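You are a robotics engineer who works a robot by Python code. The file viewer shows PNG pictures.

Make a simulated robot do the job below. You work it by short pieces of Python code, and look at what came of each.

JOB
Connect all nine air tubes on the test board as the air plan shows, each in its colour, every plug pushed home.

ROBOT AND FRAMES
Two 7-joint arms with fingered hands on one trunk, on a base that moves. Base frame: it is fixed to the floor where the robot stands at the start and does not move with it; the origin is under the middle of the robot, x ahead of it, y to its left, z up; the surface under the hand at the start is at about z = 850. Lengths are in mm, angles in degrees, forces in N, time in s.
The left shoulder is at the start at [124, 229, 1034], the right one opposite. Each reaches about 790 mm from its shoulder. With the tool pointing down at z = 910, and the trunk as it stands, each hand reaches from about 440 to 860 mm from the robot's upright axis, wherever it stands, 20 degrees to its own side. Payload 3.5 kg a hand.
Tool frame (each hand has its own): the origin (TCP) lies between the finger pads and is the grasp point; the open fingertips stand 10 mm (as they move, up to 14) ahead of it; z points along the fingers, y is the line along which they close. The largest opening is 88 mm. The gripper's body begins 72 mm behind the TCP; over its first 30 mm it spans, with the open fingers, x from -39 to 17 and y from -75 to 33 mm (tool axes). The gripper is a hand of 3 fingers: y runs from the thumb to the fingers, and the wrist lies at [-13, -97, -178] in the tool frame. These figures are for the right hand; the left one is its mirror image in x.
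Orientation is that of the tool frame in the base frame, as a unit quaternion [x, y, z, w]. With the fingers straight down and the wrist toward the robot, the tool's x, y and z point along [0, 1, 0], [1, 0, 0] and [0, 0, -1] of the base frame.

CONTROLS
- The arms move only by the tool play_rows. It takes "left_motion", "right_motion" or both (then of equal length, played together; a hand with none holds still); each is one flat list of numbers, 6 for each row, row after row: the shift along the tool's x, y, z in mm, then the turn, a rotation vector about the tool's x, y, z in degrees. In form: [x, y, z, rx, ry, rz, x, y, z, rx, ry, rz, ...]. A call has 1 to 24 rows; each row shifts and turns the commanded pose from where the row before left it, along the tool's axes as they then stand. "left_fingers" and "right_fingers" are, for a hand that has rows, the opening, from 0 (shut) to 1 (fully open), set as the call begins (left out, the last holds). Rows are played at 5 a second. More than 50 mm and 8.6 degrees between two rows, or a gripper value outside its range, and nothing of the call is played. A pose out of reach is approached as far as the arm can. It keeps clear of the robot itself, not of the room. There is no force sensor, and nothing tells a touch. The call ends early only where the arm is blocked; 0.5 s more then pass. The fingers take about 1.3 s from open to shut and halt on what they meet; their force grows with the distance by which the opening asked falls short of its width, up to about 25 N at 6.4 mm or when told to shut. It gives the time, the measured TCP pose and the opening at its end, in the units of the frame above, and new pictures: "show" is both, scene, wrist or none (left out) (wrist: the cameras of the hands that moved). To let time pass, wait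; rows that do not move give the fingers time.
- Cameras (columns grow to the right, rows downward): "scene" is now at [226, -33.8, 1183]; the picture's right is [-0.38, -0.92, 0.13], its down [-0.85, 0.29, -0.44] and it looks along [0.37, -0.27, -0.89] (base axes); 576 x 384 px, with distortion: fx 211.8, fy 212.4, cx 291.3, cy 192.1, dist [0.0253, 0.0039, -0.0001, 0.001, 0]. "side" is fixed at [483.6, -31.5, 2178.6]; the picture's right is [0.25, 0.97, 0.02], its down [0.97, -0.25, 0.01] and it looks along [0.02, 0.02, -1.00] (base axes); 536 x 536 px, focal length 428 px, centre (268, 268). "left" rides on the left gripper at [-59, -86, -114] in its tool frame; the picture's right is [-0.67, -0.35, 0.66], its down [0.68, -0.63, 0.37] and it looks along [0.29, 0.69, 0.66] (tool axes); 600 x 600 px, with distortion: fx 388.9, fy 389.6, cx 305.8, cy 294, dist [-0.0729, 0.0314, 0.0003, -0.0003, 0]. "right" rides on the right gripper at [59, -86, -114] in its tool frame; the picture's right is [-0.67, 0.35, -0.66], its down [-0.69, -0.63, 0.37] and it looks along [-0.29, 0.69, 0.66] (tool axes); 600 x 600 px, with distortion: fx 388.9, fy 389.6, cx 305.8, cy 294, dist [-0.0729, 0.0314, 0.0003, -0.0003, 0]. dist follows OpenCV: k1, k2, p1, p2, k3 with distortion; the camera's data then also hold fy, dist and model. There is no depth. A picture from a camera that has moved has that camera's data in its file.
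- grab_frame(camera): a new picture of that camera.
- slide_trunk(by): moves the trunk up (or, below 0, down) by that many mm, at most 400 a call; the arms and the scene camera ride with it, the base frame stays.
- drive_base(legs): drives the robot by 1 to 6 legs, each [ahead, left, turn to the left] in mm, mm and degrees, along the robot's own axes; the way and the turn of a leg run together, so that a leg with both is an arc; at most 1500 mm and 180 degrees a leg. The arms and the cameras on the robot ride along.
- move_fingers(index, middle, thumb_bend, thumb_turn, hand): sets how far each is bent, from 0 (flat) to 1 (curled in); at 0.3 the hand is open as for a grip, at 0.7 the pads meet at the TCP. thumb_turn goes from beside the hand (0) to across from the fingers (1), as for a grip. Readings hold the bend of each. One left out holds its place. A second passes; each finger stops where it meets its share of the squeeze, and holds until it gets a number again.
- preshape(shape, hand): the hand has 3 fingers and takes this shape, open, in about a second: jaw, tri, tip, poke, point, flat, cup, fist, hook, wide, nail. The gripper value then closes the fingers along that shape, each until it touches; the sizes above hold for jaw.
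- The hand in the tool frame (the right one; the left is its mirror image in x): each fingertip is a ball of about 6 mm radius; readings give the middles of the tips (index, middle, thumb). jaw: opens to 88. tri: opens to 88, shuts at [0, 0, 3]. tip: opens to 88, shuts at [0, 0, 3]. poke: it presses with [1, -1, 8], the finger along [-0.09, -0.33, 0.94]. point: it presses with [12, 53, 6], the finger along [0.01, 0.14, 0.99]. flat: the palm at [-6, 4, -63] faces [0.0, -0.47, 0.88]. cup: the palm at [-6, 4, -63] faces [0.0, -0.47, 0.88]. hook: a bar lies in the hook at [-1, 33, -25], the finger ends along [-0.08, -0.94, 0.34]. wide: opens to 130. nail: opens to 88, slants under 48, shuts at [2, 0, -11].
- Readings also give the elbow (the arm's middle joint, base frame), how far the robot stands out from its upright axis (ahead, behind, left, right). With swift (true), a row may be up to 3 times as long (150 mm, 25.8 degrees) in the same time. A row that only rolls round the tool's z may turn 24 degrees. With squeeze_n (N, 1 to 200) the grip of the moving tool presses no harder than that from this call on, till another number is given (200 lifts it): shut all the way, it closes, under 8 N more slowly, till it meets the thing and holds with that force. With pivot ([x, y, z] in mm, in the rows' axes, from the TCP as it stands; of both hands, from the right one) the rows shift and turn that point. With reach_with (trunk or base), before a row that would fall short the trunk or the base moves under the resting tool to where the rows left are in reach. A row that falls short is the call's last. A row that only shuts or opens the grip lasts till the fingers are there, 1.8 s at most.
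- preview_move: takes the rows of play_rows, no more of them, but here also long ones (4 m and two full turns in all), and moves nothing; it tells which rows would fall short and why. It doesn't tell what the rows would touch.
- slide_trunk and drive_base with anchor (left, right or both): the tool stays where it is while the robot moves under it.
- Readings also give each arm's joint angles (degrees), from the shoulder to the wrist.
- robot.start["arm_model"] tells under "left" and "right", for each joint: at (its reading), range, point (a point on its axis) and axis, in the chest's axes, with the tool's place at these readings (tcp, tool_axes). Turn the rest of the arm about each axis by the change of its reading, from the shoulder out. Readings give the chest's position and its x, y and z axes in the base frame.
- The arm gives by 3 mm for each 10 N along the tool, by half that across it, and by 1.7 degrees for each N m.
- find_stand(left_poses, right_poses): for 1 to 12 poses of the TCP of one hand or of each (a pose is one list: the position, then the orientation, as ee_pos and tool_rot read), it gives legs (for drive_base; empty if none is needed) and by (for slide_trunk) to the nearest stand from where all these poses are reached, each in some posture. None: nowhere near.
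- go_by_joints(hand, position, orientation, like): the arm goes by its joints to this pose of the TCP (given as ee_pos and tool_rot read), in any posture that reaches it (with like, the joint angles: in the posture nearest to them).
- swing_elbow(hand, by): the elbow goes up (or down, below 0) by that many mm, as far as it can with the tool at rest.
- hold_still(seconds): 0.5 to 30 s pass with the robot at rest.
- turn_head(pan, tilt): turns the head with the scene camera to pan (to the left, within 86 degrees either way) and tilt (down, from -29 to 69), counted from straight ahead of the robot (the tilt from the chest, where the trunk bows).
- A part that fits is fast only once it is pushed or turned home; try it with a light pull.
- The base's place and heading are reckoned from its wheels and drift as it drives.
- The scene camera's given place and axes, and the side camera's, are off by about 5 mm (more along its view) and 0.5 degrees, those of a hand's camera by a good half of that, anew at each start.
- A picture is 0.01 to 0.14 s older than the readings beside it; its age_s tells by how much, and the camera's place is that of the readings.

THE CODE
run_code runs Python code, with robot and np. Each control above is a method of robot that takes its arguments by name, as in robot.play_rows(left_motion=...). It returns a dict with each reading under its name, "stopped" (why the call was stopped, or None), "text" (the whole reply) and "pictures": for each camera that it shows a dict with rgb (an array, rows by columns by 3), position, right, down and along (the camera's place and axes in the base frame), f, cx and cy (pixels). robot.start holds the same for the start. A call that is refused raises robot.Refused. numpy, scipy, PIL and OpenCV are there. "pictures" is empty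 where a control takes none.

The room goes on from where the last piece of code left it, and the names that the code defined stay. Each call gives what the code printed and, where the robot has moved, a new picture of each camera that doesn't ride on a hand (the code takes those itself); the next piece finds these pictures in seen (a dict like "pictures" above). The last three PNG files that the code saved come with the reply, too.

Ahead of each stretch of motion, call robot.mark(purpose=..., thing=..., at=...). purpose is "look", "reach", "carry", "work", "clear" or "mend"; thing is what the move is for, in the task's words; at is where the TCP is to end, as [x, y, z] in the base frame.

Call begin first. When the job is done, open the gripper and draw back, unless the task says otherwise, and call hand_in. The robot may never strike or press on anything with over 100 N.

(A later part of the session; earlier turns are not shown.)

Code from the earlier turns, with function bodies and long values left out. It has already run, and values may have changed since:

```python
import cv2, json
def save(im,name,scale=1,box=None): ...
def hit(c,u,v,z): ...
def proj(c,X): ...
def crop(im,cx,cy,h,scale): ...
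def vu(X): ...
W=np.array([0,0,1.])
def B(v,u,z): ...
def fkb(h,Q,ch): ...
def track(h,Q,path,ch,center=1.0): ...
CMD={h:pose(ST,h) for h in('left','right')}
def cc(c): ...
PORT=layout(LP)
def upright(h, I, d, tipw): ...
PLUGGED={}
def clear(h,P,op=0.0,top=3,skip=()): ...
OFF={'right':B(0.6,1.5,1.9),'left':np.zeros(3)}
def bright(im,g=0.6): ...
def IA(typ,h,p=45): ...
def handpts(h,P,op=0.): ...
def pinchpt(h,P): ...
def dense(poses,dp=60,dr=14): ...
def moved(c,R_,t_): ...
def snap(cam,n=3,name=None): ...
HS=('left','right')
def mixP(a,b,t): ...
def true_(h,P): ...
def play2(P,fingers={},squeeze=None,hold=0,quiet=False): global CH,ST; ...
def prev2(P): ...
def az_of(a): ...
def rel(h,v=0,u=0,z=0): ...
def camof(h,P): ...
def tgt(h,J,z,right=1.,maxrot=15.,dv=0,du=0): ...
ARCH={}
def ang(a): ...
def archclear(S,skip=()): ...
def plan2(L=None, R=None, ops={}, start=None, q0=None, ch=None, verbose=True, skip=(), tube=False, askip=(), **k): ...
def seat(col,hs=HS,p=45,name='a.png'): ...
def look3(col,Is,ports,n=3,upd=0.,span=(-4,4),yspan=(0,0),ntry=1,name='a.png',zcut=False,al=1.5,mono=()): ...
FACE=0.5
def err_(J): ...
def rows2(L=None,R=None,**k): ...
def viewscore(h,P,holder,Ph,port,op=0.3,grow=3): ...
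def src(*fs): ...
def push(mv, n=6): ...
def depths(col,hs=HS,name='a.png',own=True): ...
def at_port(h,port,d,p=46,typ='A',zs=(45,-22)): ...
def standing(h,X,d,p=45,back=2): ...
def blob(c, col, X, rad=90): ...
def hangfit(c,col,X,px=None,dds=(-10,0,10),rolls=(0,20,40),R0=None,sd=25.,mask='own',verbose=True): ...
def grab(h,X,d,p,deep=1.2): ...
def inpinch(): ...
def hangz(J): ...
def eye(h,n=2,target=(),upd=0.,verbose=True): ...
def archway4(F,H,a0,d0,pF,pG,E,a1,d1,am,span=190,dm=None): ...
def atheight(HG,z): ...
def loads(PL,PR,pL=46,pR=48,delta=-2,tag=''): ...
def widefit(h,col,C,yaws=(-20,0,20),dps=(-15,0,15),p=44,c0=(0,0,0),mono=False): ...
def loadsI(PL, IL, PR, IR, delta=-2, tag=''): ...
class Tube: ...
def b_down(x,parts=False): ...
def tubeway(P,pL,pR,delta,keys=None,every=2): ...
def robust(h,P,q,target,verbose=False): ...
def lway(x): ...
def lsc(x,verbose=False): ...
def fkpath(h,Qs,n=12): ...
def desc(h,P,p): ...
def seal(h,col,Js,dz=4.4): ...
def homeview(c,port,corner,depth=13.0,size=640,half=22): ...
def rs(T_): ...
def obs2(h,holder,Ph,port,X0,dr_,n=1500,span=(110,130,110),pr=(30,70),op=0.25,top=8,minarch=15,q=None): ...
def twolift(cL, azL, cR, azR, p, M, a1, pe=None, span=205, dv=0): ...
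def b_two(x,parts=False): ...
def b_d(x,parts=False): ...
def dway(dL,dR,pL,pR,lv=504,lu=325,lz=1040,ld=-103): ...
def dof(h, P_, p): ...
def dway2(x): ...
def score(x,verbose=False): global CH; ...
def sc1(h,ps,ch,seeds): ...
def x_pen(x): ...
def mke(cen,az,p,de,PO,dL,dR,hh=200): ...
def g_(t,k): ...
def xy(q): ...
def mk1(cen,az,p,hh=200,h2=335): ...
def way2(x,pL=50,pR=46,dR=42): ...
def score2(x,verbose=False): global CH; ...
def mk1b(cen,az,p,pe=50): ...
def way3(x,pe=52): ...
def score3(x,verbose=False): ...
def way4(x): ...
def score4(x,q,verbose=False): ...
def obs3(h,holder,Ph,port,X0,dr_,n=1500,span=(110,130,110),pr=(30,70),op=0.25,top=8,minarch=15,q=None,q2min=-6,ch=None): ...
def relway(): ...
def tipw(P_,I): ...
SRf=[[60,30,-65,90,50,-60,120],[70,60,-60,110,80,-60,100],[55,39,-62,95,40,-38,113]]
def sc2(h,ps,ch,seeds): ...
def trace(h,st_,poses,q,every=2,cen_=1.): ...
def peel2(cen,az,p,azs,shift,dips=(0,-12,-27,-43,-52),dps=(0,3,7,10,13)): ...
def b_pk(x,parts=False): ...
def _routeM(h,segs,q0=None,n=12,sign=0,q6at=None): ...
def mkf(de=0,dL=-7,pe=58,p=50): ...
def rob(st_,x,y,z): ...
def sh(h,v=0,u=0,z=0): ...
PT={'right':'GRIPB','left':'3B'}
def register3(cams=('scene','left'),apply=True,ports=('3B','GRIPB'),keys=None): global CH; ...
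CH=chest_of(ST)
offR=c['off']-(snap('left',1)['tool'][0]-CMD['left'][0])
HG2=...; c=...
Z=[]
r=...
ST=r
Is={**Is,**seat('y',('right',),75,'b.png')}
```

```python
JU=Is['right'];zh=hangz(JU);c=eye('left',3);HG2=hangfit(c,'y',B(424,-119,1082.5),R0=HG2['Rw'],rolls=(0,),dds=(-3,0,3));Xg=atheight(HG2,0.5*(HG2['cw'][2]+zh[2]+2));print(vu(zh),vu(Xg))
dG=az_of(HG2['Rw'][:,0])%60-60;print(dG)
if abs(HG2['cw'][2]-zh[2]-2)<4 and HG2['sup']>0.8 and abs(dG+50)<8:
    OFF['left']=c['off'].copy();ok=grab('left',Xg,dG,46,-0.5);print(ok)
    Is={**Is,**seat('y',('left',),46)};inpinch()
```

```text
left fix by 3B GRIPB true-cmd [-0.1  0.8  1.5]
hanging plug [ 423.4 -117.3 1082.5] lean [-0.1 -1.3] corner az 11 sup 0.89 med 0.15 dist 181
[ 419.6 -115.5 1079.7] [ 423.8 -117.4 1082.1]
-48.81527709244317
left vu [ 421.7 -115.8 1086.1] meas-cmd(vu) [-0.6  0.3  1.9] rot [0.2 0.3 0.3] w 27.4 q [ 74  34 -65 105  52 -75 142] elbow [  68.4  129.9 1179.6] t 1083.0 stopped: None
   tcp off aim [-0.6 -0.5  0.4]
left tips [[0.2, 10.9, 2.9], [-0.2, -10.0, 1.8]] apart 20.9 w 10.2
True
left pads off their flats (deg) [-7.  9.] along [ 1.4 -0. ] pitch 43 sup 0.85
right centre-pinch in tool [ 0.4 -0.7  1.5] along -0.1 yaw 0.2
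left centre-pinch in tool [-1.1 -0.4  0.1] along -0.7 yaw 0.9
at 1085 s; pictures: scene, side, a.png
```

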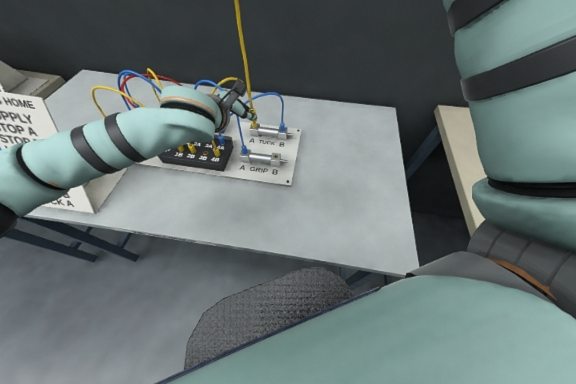

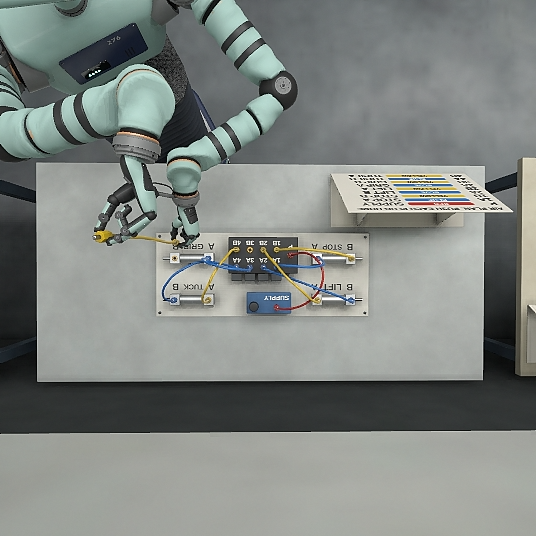

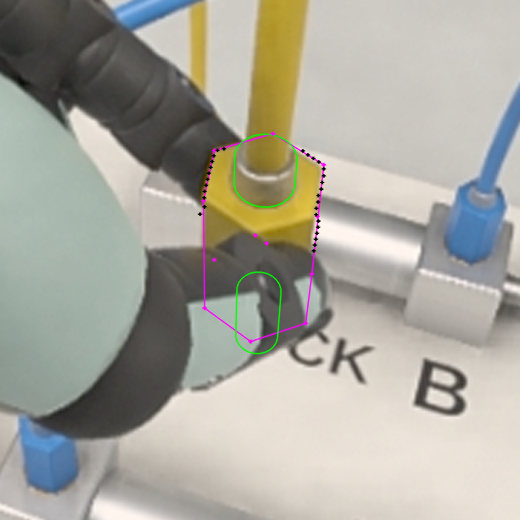

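```python
Pn={h:true_(h,CMD[h]) for h in HS};qn={h:np.array(ST[h+'_joint angles']) for h in HS};Hn=pinchpt('left',Pn['left'])-W*2;a0=az_of(JU['Rw'][:,2]);DEL=-46-dG;print(a0,DEL)
for p in(55,62,70,77):
    G_=at_port('right','GRIPB',70,p,zs=(-14,))[0];print(p,clear('right',G_,0.15,3),sc2('right',at_port('right','GRIPB',70,p),CH,SRf+[[15,21,-29,103,-4,-60,135]]))
for pe in(44,50):
    w=archway4('right',Hn,-46,dG,(72,pe),43,B(325,42,1004),-66,-67,-58,span=205,dm=-57)
    P,info,qe=plan2(w['left'],w['right'])
    for cen_ in(0.3,2.5): T=track('right',qn['right'],P['right'][1:],CH,cen_);print('   ',cen_,T['Q'].round(),T['mg'].round())
    loads(P['left'][-1],P['right'][-1],43,79,DEL,'end p79');loads(P['left'][-1],P['right'][-1],43,62,DEL,'end p62')
```

```text
-44.482699537099826 2.815277092443168
55 [('index/grip', 9.2), ('thumb/grip', 9.5), ('middle/grip', 15.0)] (20, 7, [19, 25, -33, 104, 1, -67, 139])
62 [('index/grip', 9.2), ('thumb/grip', 9.4), ('middle/grip', 11.7)] (15, 0, [17, 27, -36, 103, -8, -59, 148])
70 [('middle/grip', 7.8), ('index/grip', 9.3), ('thumb/grip', 9.4)] (12, 7, [12, 22, -30, 100, -21, -46, 149])
77 [('middle/grip', 4.2), ('thumb/grip', 9.3), ('index/grip', 9.4)] (6, 7, [8, 15, -24, 96, -35, -32, 150])
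   left {'err': 0.0, 'mg': 33, 'ez': 1118, 'card': 187, 'self': 176, 'clear': ('index/plug4B', 111.4, 15), 'q': [47, 58, -48, 106, 77, -44, 74], 'arch': (49, '4A-TUCKB', 1), 'archend': 100}
   right {'err': 0.0, 'mg': 26, 'ez': 1168, 'card': 469, 'self': 77, 'clear': ('index/grip', 109.2, 19), 'q': [55, 63, -63, 116, 49, -42, 114], 'arch': (68, '4A-TUCKB', 17), 'archend': 71}
   {'gap': (192, 19), 'rows': 19}
    0.3 [[ 49.  61. -56. 116.  52. -46. 109.]] [24.]
    2.5 [[ 53.  62. -60. 116.  50. -44. 112.]] [26.]
end p79 hinge [-24.9 -31.6] side [0.7 0.7] tw -0.3 ok apex [ 358.  -30. 1192.] arch 88
end p62 hinge [-16.1 -19.6] side [0.6 0.5] tw -0.4 ok apex [ 361.  -39. 1192.] arch 88
   left {'err': 0.0, 'mg': 33, 'ez': 1118, 'card': 187, 'self': 176, 'clear': ('index/plug4B', 111.4, 15), 'q': [47, 58, -48, 106, 77, -44, 74], 'arch': (49, '4A-TUCKB', 1), 'archend': 100}
   right {'err': 0.0, 'mg': 26, 'ez': 1152, 'card': 469, 'self': 77, 'clear': ('index/grip', 109.3, 19), 'q': [50, 63, -59, 115, 46, -36, 113], 'arch': (69, '4A-TUCKB', 17), 'archend': 74}
   {'gap': (192, 19), 'rows': 19}
    0.3 [[ 44.  60. -52. 115.  51. -40. 106.]] [24.]
    2.5 [[ 48.  62. -57. 115.  48. -37. 111.]] [26.]
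end p79 hinge [-21.9 -27.6] side [0.6 0.6] tw -0.4 ok apex [ 359.  -33. 1192.] arch 88
end p62 hinge [-12.7 -15. ] side [0.5 0.4] tw -0.4 ok apex [ 363.  -43. 1191.] arch 88
at 1085 s; pictures: none, as the robot has not moved
```

```python
w=archway4('right',Hn,-46,dG,(72,44),43,B(325,42,1004),-66,-67,-58,span=205,dm=-57)
P,info,qe=plan2(w['left'],w['right'],verbose=False)
robot.mark(purpose='carry',thing='last yellow tube, for 3B and GRIP B',at=[float(x) for x in w['right'][-1][0]])
if prev2(P):
    rows2([rel('left')],None,fingers={'left':0},squeeze=17,quiet=True);rows2(None,[rel('right')],fingers={'right':0},squeeze=9,quiet=True)
    play2(P)
    for h in HS: print(h,ST[h+'_fingertips'])
    Is={**seat('y',('left',),42,'a.png'),**seat('y',('right',),64,'b.png')};inpinch()
```

```text
every row is in reach
left vu [ 324.5   42.6 1008.8] meas-cmd(vu) [ 0.1 -0.5  2.6] rot [-0.4  0.  -0.3] w 11.3 q [ 64  66 -73 108  69 -27  86] elbow [ -74.4  225.9 1201.9] t 1091.3 stopped: None
right vu [ 411.2 -148.  1006.2] meas-cmd(vu) [ 2.  -1.5 -0.7] rot [ 0.2  0.2 -0.1] w 7.0 q [ 43  58 -47 116  56 -51 102] elbow [ 306.2 -608.2 1120.2] t 1091.3 stopped: None
left [[-2.7, 11.5, 2.7], [7.1, -1.7, -48.3], [-1.6, -11.4, 2.4]]
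right [[0.3, 11.3, 3.8], [-7.1, -2.4, -47.1], [1.0, -11.9, 2.1]]
left pads off their flats (deg) [-5.  8.] along [-2.4 -0.9] pitch 40 sup 0.66
right pads off their flats (deg) [28.  6.] along [-0.2 -0.7] pitch 64 sup 0.89
left centre-pinch in tool [-1.7 -0.1  1.8] along 0.3 yaw -2.8
right centre-pinch in tool [ 0.8 -0.5  2.3] along 0.3 yaw -2.1
at 1092 s; pictures: scene, side, a.png, b.png
```

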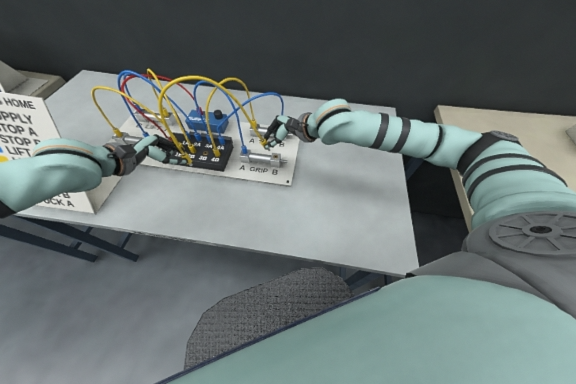

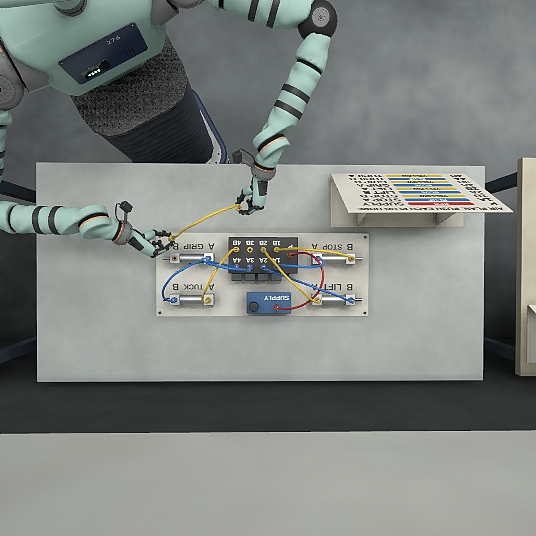

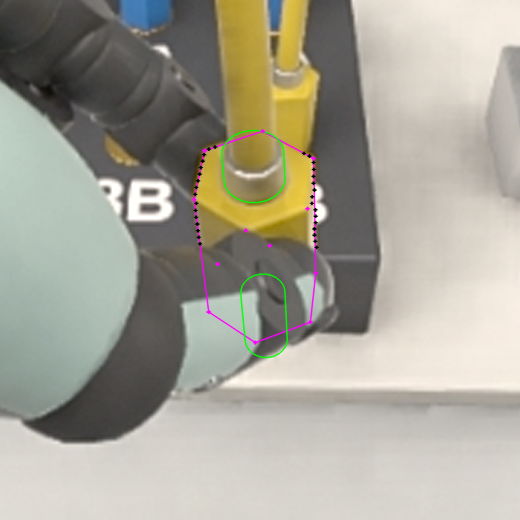

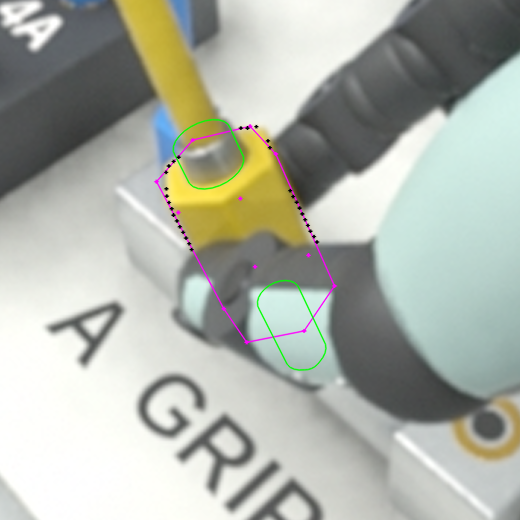

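```python
PO=standing('left',B(330,30,965),-72,42);Ph=standing('right',PORT['GRIPB']+B(-2,-2,54),72,55)
Pn={h:true_(h,CMD[h]) for h in HS}
P,info,qe=plan2([mixP(Pn['left'],PO,0.5),PO],[(mixP(Pn['right'],Ph,0.55)[0]+B(0,-3,8),mixP(Pn['right'],Ph,0.55)[1]),Ph],tube=True)
tubeway(P,40,62,DEL);PRg=at_port('right','GRIPB',72,60,zs=(2,))[0];k=cc(camof('left',PO))
print(np.round(viewscore('left',PO,'right',PRg,'GRIPB',0.12),2),proj(k,PORT['GRIPB']+W*np.array([[0],[20],[65]])).round())
for d,p in((-76,42),(-80,42),(-76,48)):
    Po=standing('left',B(330,30,965),d,p);print(d,p,proj(cc(camof('left',Po)),PORT['GRIPB']+W*np.array([[0],[40],[65]])).round().tolist(),track('left',qe['left'],[Po],CH)['Q'].round())
```

```text
left {'err': 0.0, 'mg': 38, 'ez': 1184, 'card': 181, 'self': 229, 'clear': ('index/manifold', 85.5, 7), 'q': [63, 61, -76, 101, 78, -22, 68], 'arch': (89, '4B-TUCKA', 7), 'archend': 89}
   right {'err': 0.0, 'mg': 27, 'ez': 961, 'card': 469, 'self': 94, 'clear': ('index/grip', 49.7, 7), 'q': [18, 22, -27, 111, 9, -73, 129], 'arch': (73, '4A-TUCKB', 1), 'archend': 93}
   {'gap': (192, 0), 'rows': 7, 'tube': [(205, 89), (207, 86), (211, 80), (216, 74), (221, 68), (224, 61), (228, 55), (230, 52)]}
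  R [ 414. -148. 1004.] L [ 325.   43. 1005.] hinge [-13. -17.] side [-1.  0.] tw 1 84 4A-TUCKB 
  R [ 431. -155.  990.] L [326.  39. 993.] hinge [ -8. -12.] side [-4. -1.] tw 7 69 4A-TUCKB 
  R [ 449. -159.  970.] L [328.  35. 980.] hinge [ -3. -10.] side [-8. -4.] tw 14 57 4A-TUCKB 
  R [ 462. -160.  952.] L [330.  32. 969.] hinge [ 1. -9.] side [-9. -6.] tw 18 49 4A-TUCKB 
[  0.93 360.39 -40.74  33.99] [[546. 270.]
 [556. 250.]
 [580. 198.]]
-76 42 [[527.0, 261.0], [545.0, 220.0], [557.0, 189.0]] [[ 66.  60. -80.  98.  95. -20.  50.]]
-80 42 [[508.0, 253.0], [524.0, 212.0], [535.0, 182.0]] [[ 66.  59. -78.  95. 110. -23.  33.]]
-76 48 [[510.0, 284.0], [530.0, 245.0], [544.0, 217.0]] [[ 61.  60. -74.  95. 111. -19.  33.]]
at 1092 s; pictures: none, as the robot has not moved
```

```python
PO=standing('left',B(330,30,965),-74,42)
P,info,qe=plan2([mixP(Pn['left'],PO,0.5),PO],[(mixP(Pn['right'],Ph,0.55)[0]+B(0,-3,8),mixP(Pn['right'],Ph,0.55)[1]),Ph],verbose=False)
robot.mark(purpose='carry',thing='last yellow tube, for 3B and GRIP B',at=[float(x) for x in Ph[0]])
if prev2(P):
    play2(P,fingers={h:0 for h in HS},squeeze=13)
    for h in HS: print(h,ST[h+'_fingertips'])
    Js=look3('y',{'right':IA('A','right',60)},PT,3)
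```

```text
every row is in reach
left vu [328.3  31.1 969.6] meas-cmd(vu) [-1.4  0.   2.4] rot [ 0.   0.1 -0.1] w 11.3 q [ 69  62 -84 100  83 -17  63] elbow [ -52.4  213.6 1204.4] t 1093.5 stopped: None
right vu [ 462.5 -160.9  952.6] meas-cmd(vu) [ 1.  -1.   1.6] rot [0.3 0.  0.1] w 5.8 q [ 23  32 -35 112  12 -75 142] elbow [ 218.3 -560.5  991.1] t 1093.5 stopped: None
left [[0.3, 11.1, 3.3], [7.5, -1.6, -49.8], [-0.9, -11.4, 1.9]]
right [[0.9, 10.5, 4.3], [-7.6, -1.8, -48.7], [1.0, -11.9, 2.1]]
right tip-GRIPB [-6.6  1.3 25. ] (coarse [-4.5  1.3 25.3] ) lean [-14.2  -1.6] p 61.0 yaw -12.8 along 5.0 sup [0.46 0.48] med 0.45 true-cmd [ 1.7 -0.4  0.9] nfix 1 1
at 1094 s; pictures: scene, side, a.png
```

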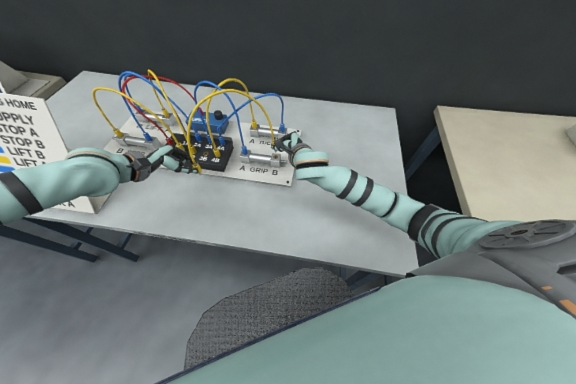

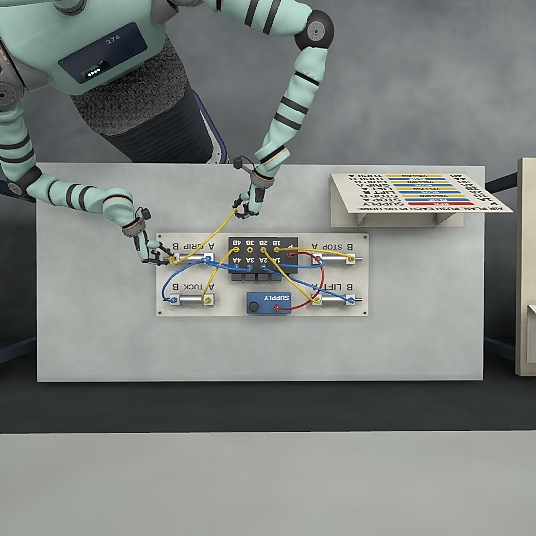

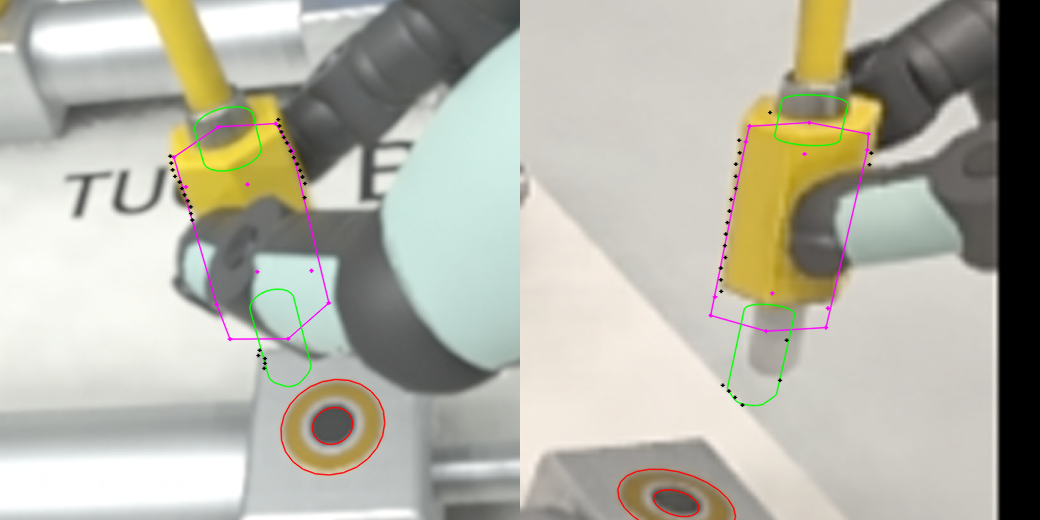

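```python
C={h:eye(h,3,tuple(PT.values()),verbose=False) for h in HS}
K=widefit('right','y',C,yaws=(-8,0,8),dps=(-6,0,6),p=60,c0=(-1.5,0,-1))
Js=look3('y',{'right':K},PT,3)
```

```text
right tip [-4.  -2.2 28.7] lean [-11.7  -7.6] p 66.0 yaw -8.6 c [1.  0.5 6.5] [0.81 0.9 ]
   pads in plug frame [[9.7, -2.5, -2.3], [-9.4, 9.2, 0.1]]
right tip-GRIPB [-4.  -2.2 28.7] (coarse [-4.1 -2.1 28.8] ) lean [-11.7  -7.6] p 66.0 yaw -8.6 along 0.9 sup [0.86 0.92] med 0.23 true-cmd [ 1.6 -0.4  1. ] nfix 1 1
at 1094 s; pictures: a.png
```

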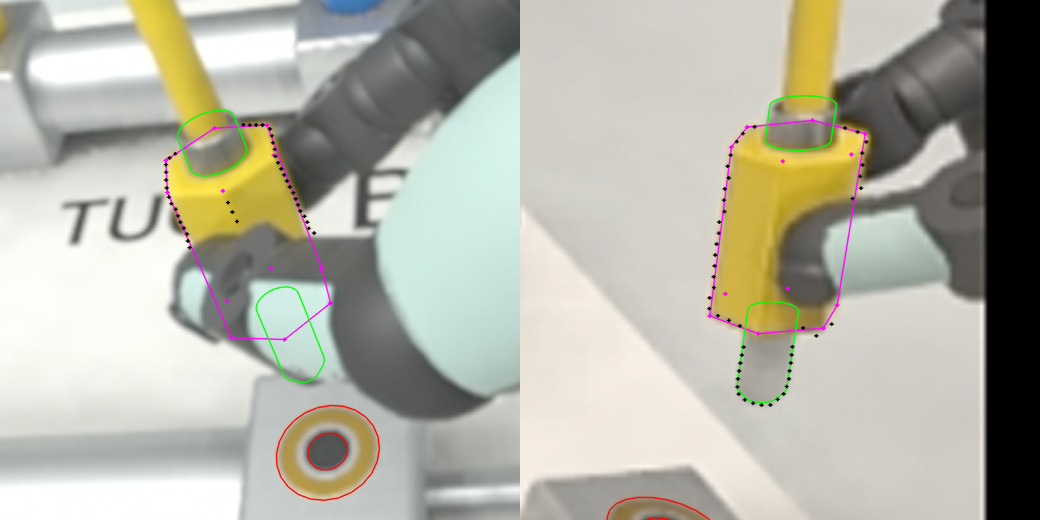

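```python
IR=Js['right'];Pn={h:true_(h,CMD[h]) for h in HS};qn={h:np.array(ST[h+'_joint angles']) for h in HS};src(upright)
for dR in(72,80,88):
    ps=[upright('right',IR,dR,PORT['GRIPB']+W*z) for z in(5,-14,-22)];T=track('right',qn['right'],dense([Pn['right']]+ps),CH);pts=fkb('right',T['Q'],CH)[2][0]
    print(dR,T['Q'].round(),T['mg'].round(),'elbow',vu(pts[3]).round(),'wrist',vu(pts[5]).round(),clear('right',ps[1],0.13,3));loadsI(Pn['left'],Is['left'],ps[0],IR,DEL,'    ')
    print('     view',np.round(viewscore('left',Pn['left'],'right',ps[0],'GRIPB',0.12),2))
```

```text
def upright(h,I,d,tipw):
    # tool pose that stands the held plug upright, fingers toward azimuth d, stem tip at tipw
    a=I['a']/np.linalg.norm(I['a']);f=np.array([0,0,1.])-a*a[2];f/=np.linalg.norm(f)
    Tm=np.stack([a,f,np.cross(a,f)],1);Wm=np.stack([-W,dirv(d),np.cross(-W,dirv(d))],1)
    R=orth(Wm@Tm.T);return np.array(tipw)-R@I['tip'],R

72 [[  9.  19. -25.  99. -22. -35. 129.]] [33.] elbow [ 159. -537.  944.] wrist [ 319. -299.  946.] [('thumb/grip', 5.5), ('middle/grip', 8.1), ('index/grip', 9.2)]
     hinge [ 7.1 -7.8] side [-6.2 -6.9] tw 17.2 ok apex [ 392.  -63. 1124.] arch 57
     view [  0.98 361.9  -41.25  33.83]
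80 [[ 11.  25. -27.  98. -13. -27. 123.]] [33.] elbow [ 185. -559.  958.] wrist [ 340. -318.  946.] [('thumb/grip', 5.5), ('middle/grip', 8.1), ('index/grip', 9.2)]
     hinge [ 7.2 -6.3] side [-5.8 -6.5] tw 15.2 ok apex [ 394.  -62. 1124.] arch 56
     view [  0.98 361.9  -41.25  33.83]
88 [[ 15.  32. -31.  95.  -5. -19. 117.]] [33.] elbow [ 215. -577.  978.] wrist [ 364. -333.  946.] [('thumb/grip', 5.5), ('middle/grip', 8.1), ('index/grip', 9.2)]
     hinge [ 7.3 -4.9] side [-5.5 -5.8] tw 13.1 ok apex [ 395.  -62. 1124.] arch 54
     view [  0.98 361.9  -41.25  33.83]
at 1094 s; pictures: none, as the robot has not moved
```

```python
OFF['right']=IR['off'].copy();Pn={h:true_(h,CMD[h]) for h in HS}
Pt=upright('right',IR,82,PORT['GRIPB']+W*6)
P,info,qe=plan2(None,[Pt],dp=12,dr=5);print([vu(tipw(p_,IR)-PORT['GRIPB']).round().tolist() for p_ in P['right']])
robot.mark(purpose='work',thing='yellow plug into GRIP B',at=[float(x) for x in PORT['GRIPB']+W*16])
if prev2(P):
    play2(P);print(ST['right_fingertips']);Js=look3('y',{'right':IR},PT,3)
    def pads(h,J):
        T_=np.array(ST[h+'_fingertips'])[[0,2]];loc=(T_-J['c'])@J['R'];an=np.degrees(np.arctan2(loc[:,1],loc[:,0]));f0=np.round((an[0]-30)/60)*60+30;e=np.radians(ang(an-[f0,f0+180]));r=np.hypot(loc[:,0],loc[:,1]);print(h,'pads: across',(r*np.cos(e)).round(1),'sideways',(r*np.sin(e)).round(1),'along',loc[:,2].round(1),'c',J['c'].round(1))
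    pads('right',Js['right'])
```

```text
right {'err': 0.0, 'mg': 33, 'ez': 967, 'card': 492, 'self': 114, 'clear': ('thumb/grip', 25.9, 6), 'q': [13, 28, -27, 102, -4, -31, 118], 'arch': (93, '3A-GRIPA', 1), 'archend': 97}
   {'gap': (208, 0), 'rows': 6}
[[-4.0, -2.0, 29.0], [-4.0, -2.0, 26.0], [-3.0, -2.0, 22.0], [-2.0, -1.0, 17.0], [-1.0, -1.0, 13.0], [-0.0, -0.0, 8.0], [0.0, 0.0, 6.0]]
every row is in reach
right vu [ 462.3 -162.8  929.7] meas-cmd(vu) [ 1.1 -0.9  1.8] rot [ 0.   0.2 -0. ] w 8.4 q [ 18  38 -38 104 -15 -35 143] elbow [ 210.3 -602.6  999.8] t 1095.3 stopped: None
[[-0.3, 11.9, 3.6], [-7.6, -1.8, -48.7], [1.0, -11.9, 2.1]]
right tip-GRIPB [2.  0.  6.7] (coarse [1.7 0.1 6.7] ) lean [5.3 0.8] p 64.9 yaw -3.5 along 1.1 sup [0.88 0.9 ] med 0.26 true-cmd [ 1.3 -0.   1.6] nfix 1 1
right pads: across [11.3 12.6] sideways [ 3.4 -2.3] along [-0.9 -1.2] c [0.6 0.4 5.9]
at 1095 s; pictures: scene, side, a.png
```

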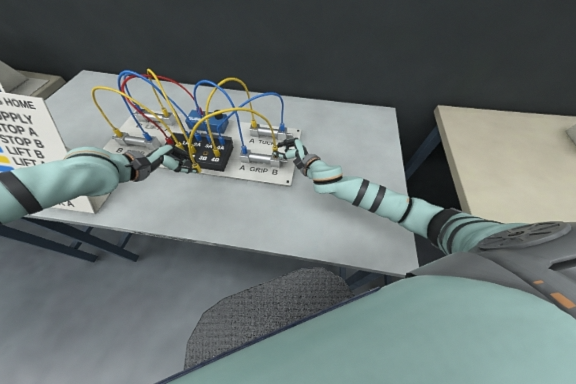

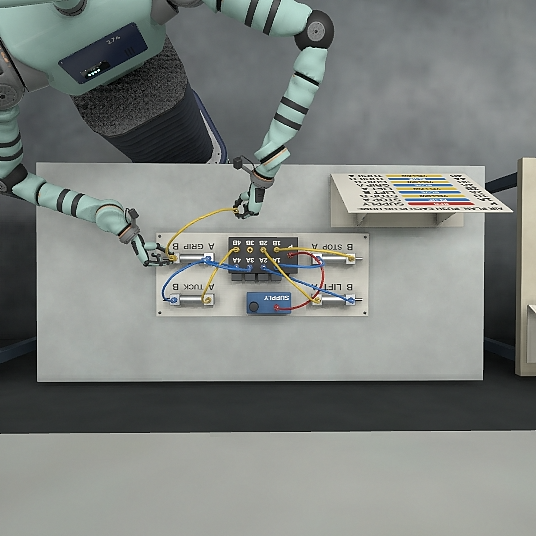

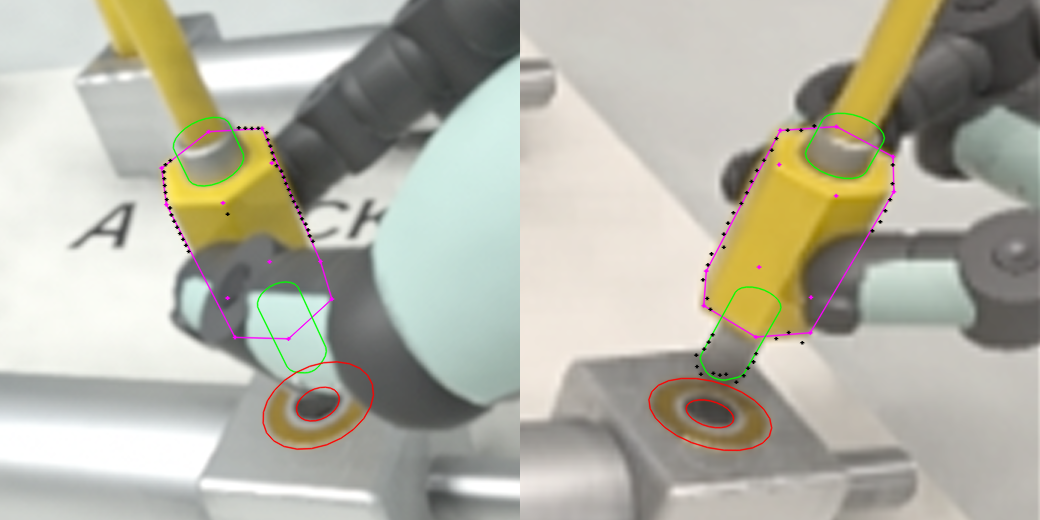

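```python
h='right';T_=tgt(h,Js[h],FACE+1.5,0.7);rows2(None,[mixP(true_(h,CMD[h]),T_,0.6),T_],quiet=True)
Js=look3('y',Js,PT,4,span=(0,0));pads(h,Js[h])
```

```text
right tip-GRIPB [0.3 0.1 1.7] (coarse [ 0.4 -0.2  1.8] ) lean [0.9 0.9] p 64.4 yaw -4.2 along 1.4 sup [0.89 0.89] med 0.26 true-cmd [ 1.8 -0.5  1.6] nfix 1 1
right pads: across [11.1 12.7] sideways [ 3.5 -2.7] along [-1.3 -1.4] c [0.5 0.5 6.3]
at 1096 s; pictures: scene, side, a.png
```

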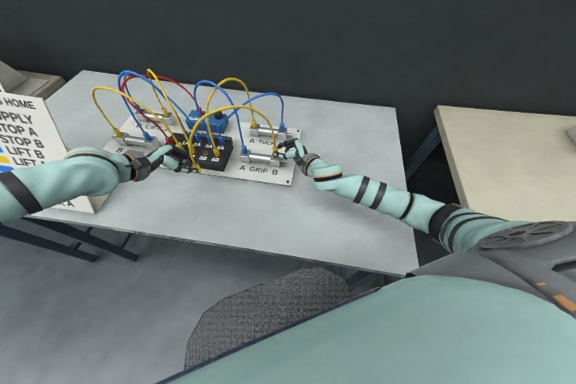

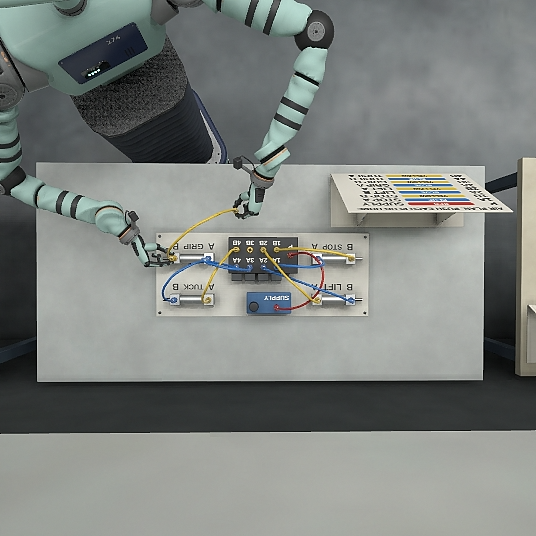

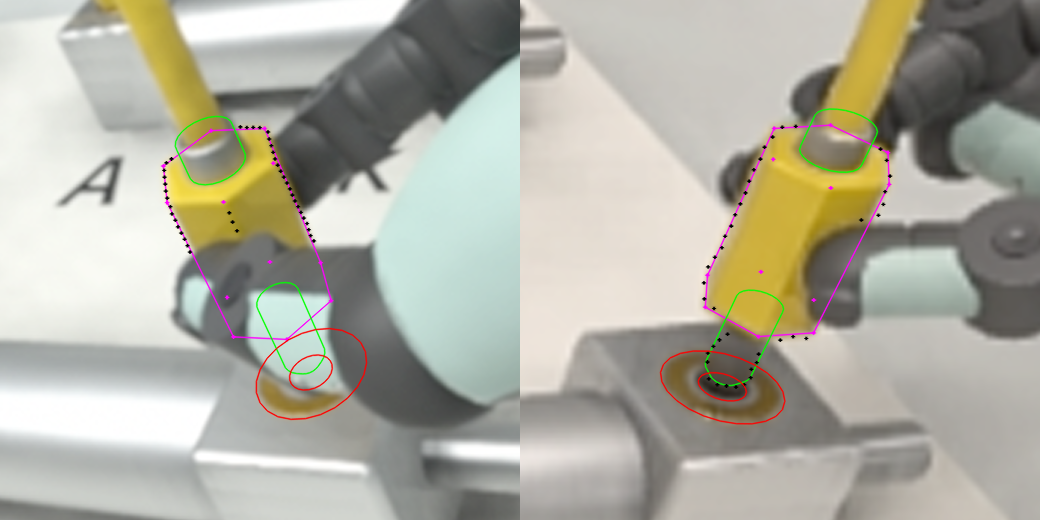

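```python
rows2(None,[tgt(h,Js[h],FACE+x,0.) for x in(0.6,-0.6,-2.0)],quiet=True)
Js=look3('y',Js,PT,3,span=(0,0),zcut=True);print(err_(Js[h]));pads(h,Js[h])
```

```text
right tip-GRIPB [ 0.8 -0.3 -1.8] (coarse [ 0.2 -0.6 -1.8] ) lean [1.8 0.3] p 64.8 yaw -3.2 along 1.9 sup [0.9  0.87] med 0.19 true-cmd [ 1.1 -1.1  1.7] nfix 0 1
(array([ 0.8, -0.3]), np.float64(-2.3), np.float64(1.7842498752485083))
right pads: across [10.2 13.7] sideways [ 4.1 -3.4] along [-1.6 -2.1] c [0.3 1.4 7.2]
at 1097 s; pictures: scene, side, a.png
```

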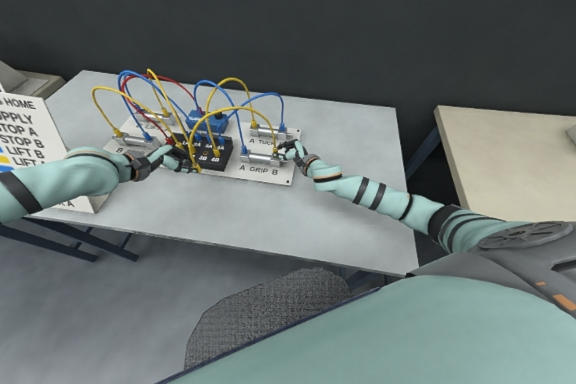

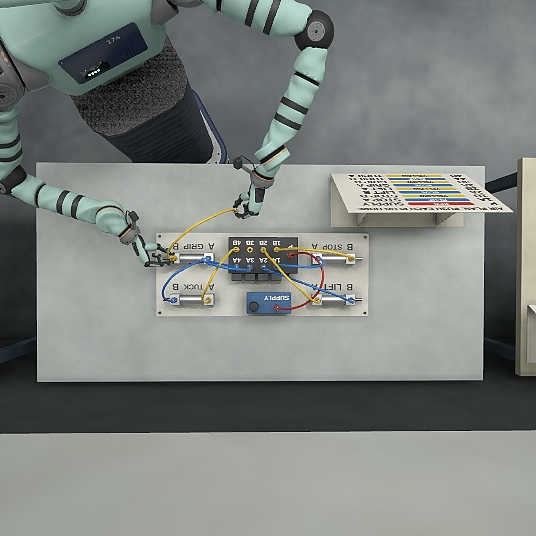

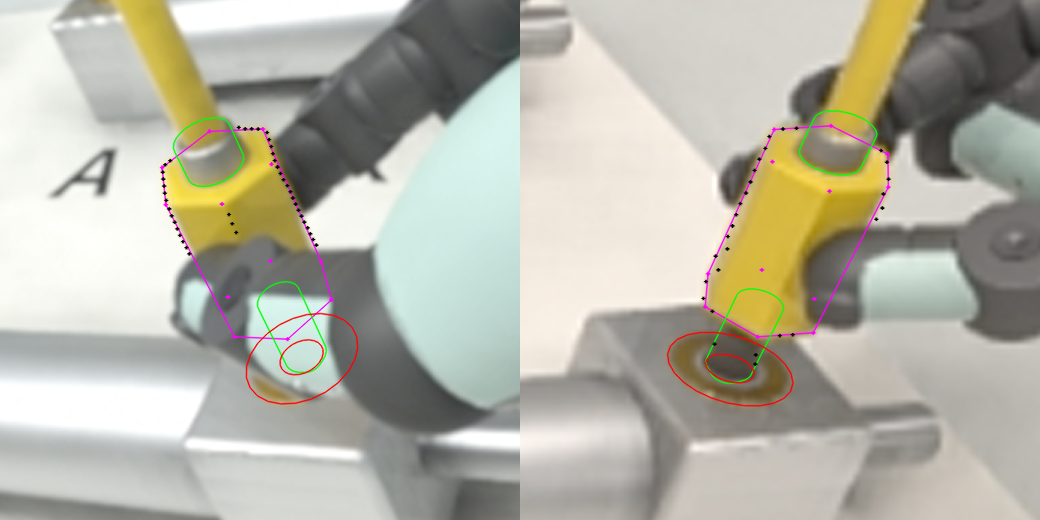

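```python
rows2(None,[rel(h,0.2,0.3,-2.1),rel(h,0.4,0.6,-4.2)],quiet=True)
Js=look3('y',Js,PT,3,span=(0,0),zcut=True);print(err_(Js[h]),ST['right_fingertips']);pads(h,Js[h])
```

```text
right tip-GRIPB [-0.9  0.1 -3.2] (coarse [-0.7  0.2 -3.1] ) lean [-0.2  1. ] p 64.4 yaw -5.2 along 0.6 sup [0.88 0.88] med 0.29 true-cmd [ 0.6 -1.2  3.3] nfix 0 1
(array([-0.9,  0.1]), np.float64(-3.7), np.float64(1.0539634746822948)) [[0.1, 10.9, 4.6], [-7.6, -1.8, -48.7], [2.6, -10.9, 1.8]]
right pads: across [ 9.8 12.2] sideways [ 2.5 -2.6] along [-0.5 -2. ] c [1.2 0.9 6.1]
at 1098 s; pictures: scene, side, a.png
```

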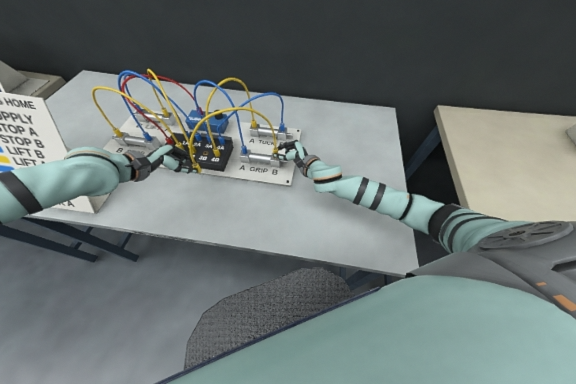

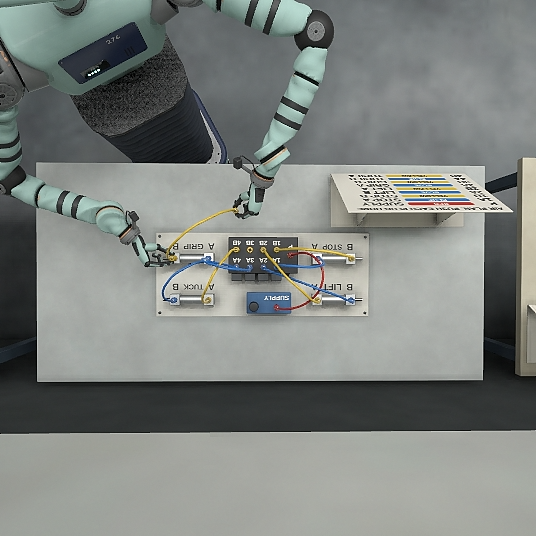

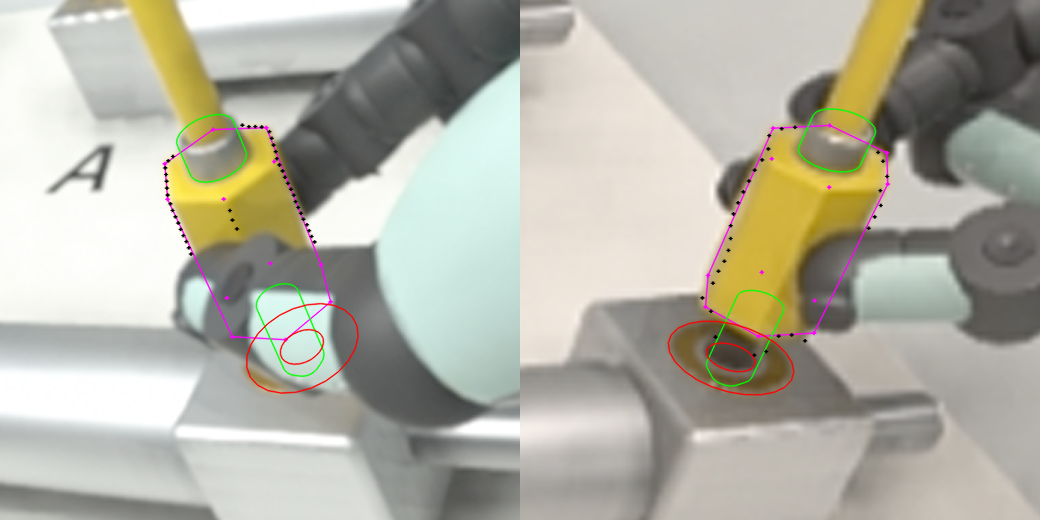

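```python
push({'right':(0.1,0.9,19.5)});print(ST['right_fingertips'])
D_=depths('y',('right',));print(D_)
```

```text
right vu [ 461.4 -162.5  905.4] meas-cmd(vu) [ 0.1 -2.1  8.9] rot [-0.2  0.6 -0.3] w 6.8 q [ 19  37 -39 100 -15 -33 144] elbow [ 208.5 -598.4  994.7] t 1099.5 stopped: None
[[0.1, 10.9, 4.6], [-7.6, -1.8, -48.7], [4.9, -9.1, 2.0]]
GRIPB depth 14.4 lean [-0.9 -0.9] sup 0.82 med 0.27 [19, 41]
    right true-cmd [-0.5 -2.6  9. ] nfix 0 0
{'right': np.float64(14.357531566717967)}
at 1099 s; pictures: scene, side, a.png
```

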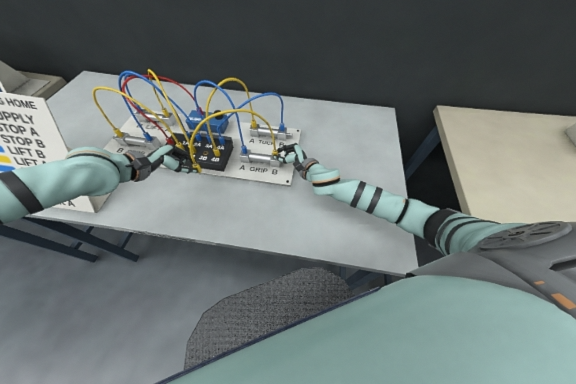

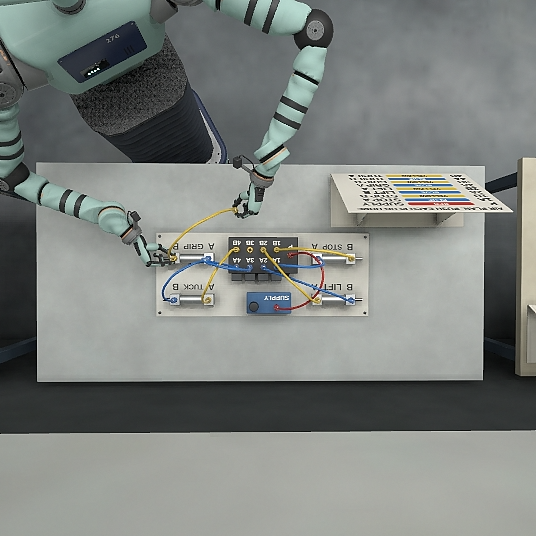

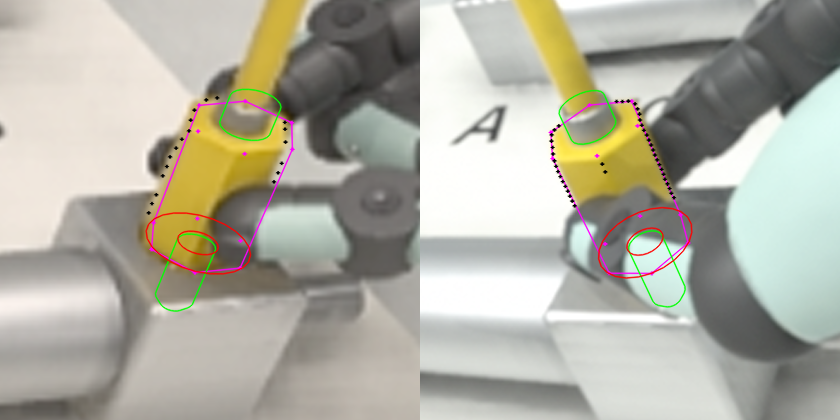

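```python
c1=eye('left',5,verbose=False)
rows2(None,[rel(h,0,0,z) for z in(4.5,9,13.5)]);print(ST['right_fingertips'])
c2=eye('left',5,verbose=False);D_=depths('y',('right',),'b.png');print(D_)
q=proj(cc(c1),PORT['GRIPB']+W*12)
save(np.hstack([cv2.resize(bright(crop(c_,q[0],q[1],32,10),0.9),(600,600)) for c_ in(c1,c2)]),'a.png')
```

```text
right vu [ 461.8 -162.4  908.5] meas-cmd(vu) [ 0.5 -2.1 -1.5] rot [ 0.  -0.1  0.1] w 6.1 q [ 19  38 -39 102 -12 -35 144] elbow [ 212.  -599.3  996.8] t 1100.5 stopped: None
[[0.5, 10.9, 4.3], [-7.6, -1.8, -48.7], [0.7, -9.0, 2.5]]
GRIPB depth 14.2 lean [ 0.2 -0.8] sup 0.84 med 0.28 [21, 39]
    right true-cmd [ 0.6 -0.9 -1.7] nfix 0 0
{'right': np.float64(14.194157523032004)}
at 1100 s; pictures: scene, side, b.png, a.png
```

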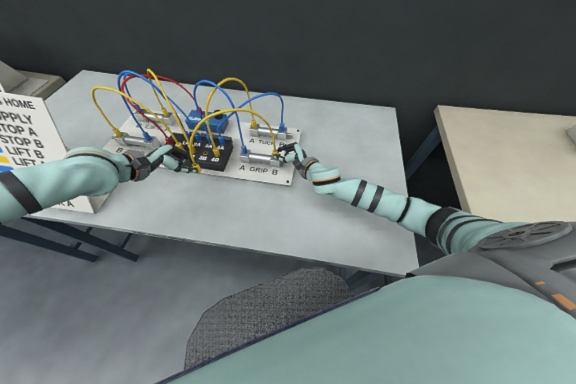

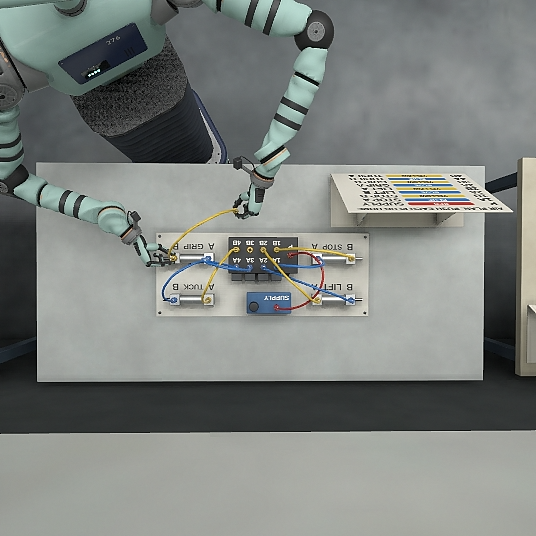

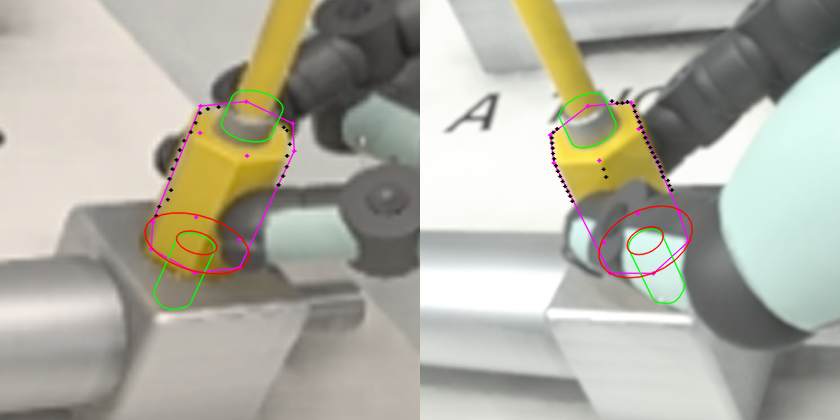

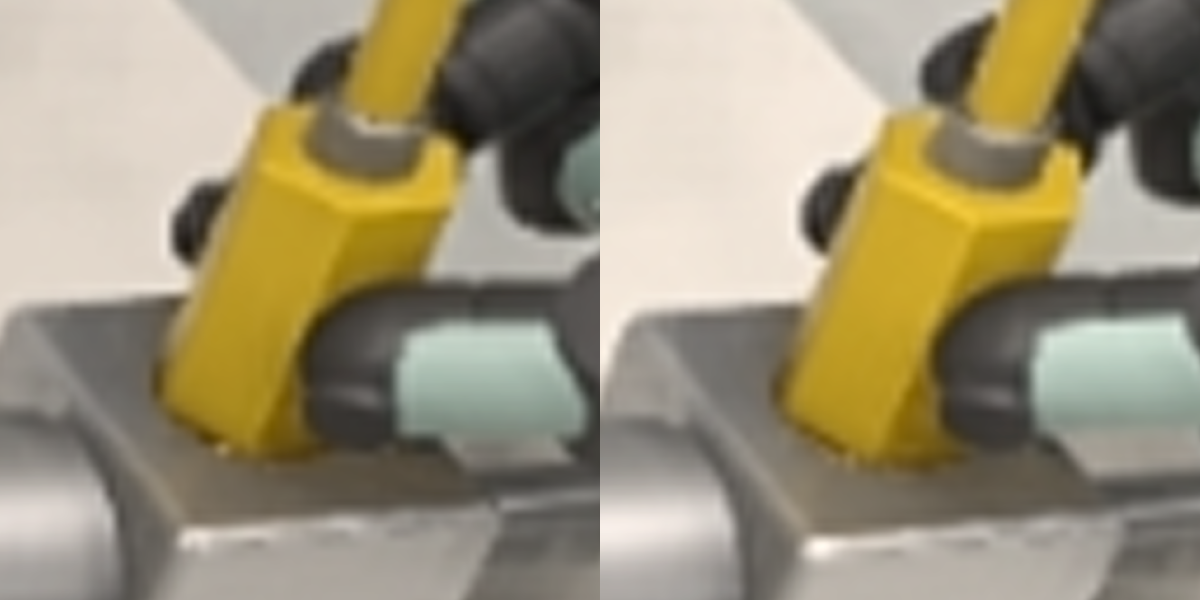

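```python
PLUGGED['GRIPB']='y';PRG=true_('right',CMD['right']);IRG=Js['right'];IL=seat('y',('left',),41,'a.png')['left'];Is={'left':IL};inpinch()
Pn={h:true_(h,CMD[h]) for h in HS};qn={h:np.array(ST[h+'_joint angles']) for h in HS}
for dL in(-12,-6,0):
    ps=[upright('left',IL,dL,PORT['3B']+W*z) for z in(60,2,-14,-22)];T=track('left',qn['left'],dense([Pn['left']]+ps),CH);print(dL,T['Q'].round(),T['mg'].round(),T['self'].round(),T['ez'].round(),[c_ for c_ in clear('left',ps[2],0.13,6) if 'manifold' not in c_[0]][:2],[c_ for c_ in clear('left',ps[2],0.21,6) if 'manifold' not in c_[0]][:2],round(archclear(handpts('left',ps[2],0.13))[0]));r_=loadsI(ps[1],IL,PRG,IRG,DEL,'    ')
PLh=upright('left',IL,-6,PORT['3B']+W*2);ARCH['3B-GRIPB']=dict(X=loadsI(PLh,IL,PRG,IRG,DEL)['X'],col='y',a='3B',b='GRIPB');Xnow=loadsI(Pn['left'],IL,PRG,IRG,DEL)['X']
res=obs3('right','left',PLh,'3B',B(385,-110,935),(55,110),n=2500,span=(45,70,35),pr=(40,70))
```

```text
left pads off their flats (deg) [-10.   6.] along [ 0.  -2.1] pitch 42 sup 0.86
left centre-pinch in tool [-0.1  0.1  1.8] along 1.2 yaw 2.1
-12 [[ 43.  17. -40.  79.  17. -80. 142.]] [22.] [119.] [1018.] [('index/plug2B', 4.5), ('thumb/plug4B', 11.9)] [('index/plug2B', 1.9), ('thumb/plug4B', 9.2)] 10
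     hinge [-5.1  3.1] side [5.9 9.2] tw -17.1 ok apex [ 456.  -49. 1095.] arch 14
-6 [[ 42.  12. -36.  77.  12. -85. 145.]] [20.] [100.] [1009.] [('index/plug2B', 6.3), ('thumb/plug4B', 10.1)] [('index/plug2B', 3.9), ('thumb/plug4B', 7.2)] 13
     hinge [-6.3  3.6] side [ 5.7 10. ] tw -18.7 ok apex [ 457.  -49. 1095.] arch 13
0 [[ 42.   7. -33.  74.   7. -90. 149.]] [16.] [85.] [1006.] [('thumb/plug4B', 7.3), ('index/plug2B', 8.5)] [('thumb/plug4B', 5.4), ('index/plug2B', 6.3)] 14
     hinge [-7.4  4.1] side [ 5.2 10.8] tw -20.2 ok apex [ 457.  -49. 1095.] arch 13
 hinge [-6.3  3.6] side [ 5.7 10. ] tw -18.7 ok apex [ 457.  -49. 1095.] arch 13
 hinge [ 9.9 -8.4] side [-4.5 -9. ] tw 14.6 ok apex [ 375.  -59. 1114.] arch -6
[0.65 0.91] [ 392. -105.  902.] 82 69 310 60 19 41 36 arch 43 card 440 [  9.  15. -32. 103. -17. -40. 132.]
[0.62 0.89] [ 378. -126.  902.] 86 60 327 60 21 40 30 arch 53 card 457 [ 12.  25. -37. 111.  -1. -53. 129.]
[0.62 0.89] [351. -88. 902.] 82 69 318 51 19 42 51 arch 86 card 413 [  5.   8. -34. 105. -21. -42. 129.]
[0.62 0.91] [ 361. -138.  905.] 86 67 353 59 18 43 37 arch 71 card 465 [  4.  22. -34. 113.  -9. -42. 126.]
[0.61 0.89] [369. -93. 908.] 68 69 304 49 21 41 46 arch 76 card 420 [  2.  -2. -31. 103. -37. -48. 138.]
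[0.61 0.89] [ 361. -102.  901.] 86 63 320 55 21 41 38 arch 71 card 430 [  9.  17. -36. 108.  -8. -49. 126.]
[0.61 0.89] [ 357. -129.  911.] 74 69 344 54 19 42 44 arch 81 card 453 [ -2.   7. -31. 111. -27. -45. 132.]
[0.61 0.89] [347. -90. 904.] 78 67 318 49 20 42 52 arch 93 card 414 [  4.   6. -35. 106. -23. -48. 130.]
at 1100 s; pictures: a.png
```

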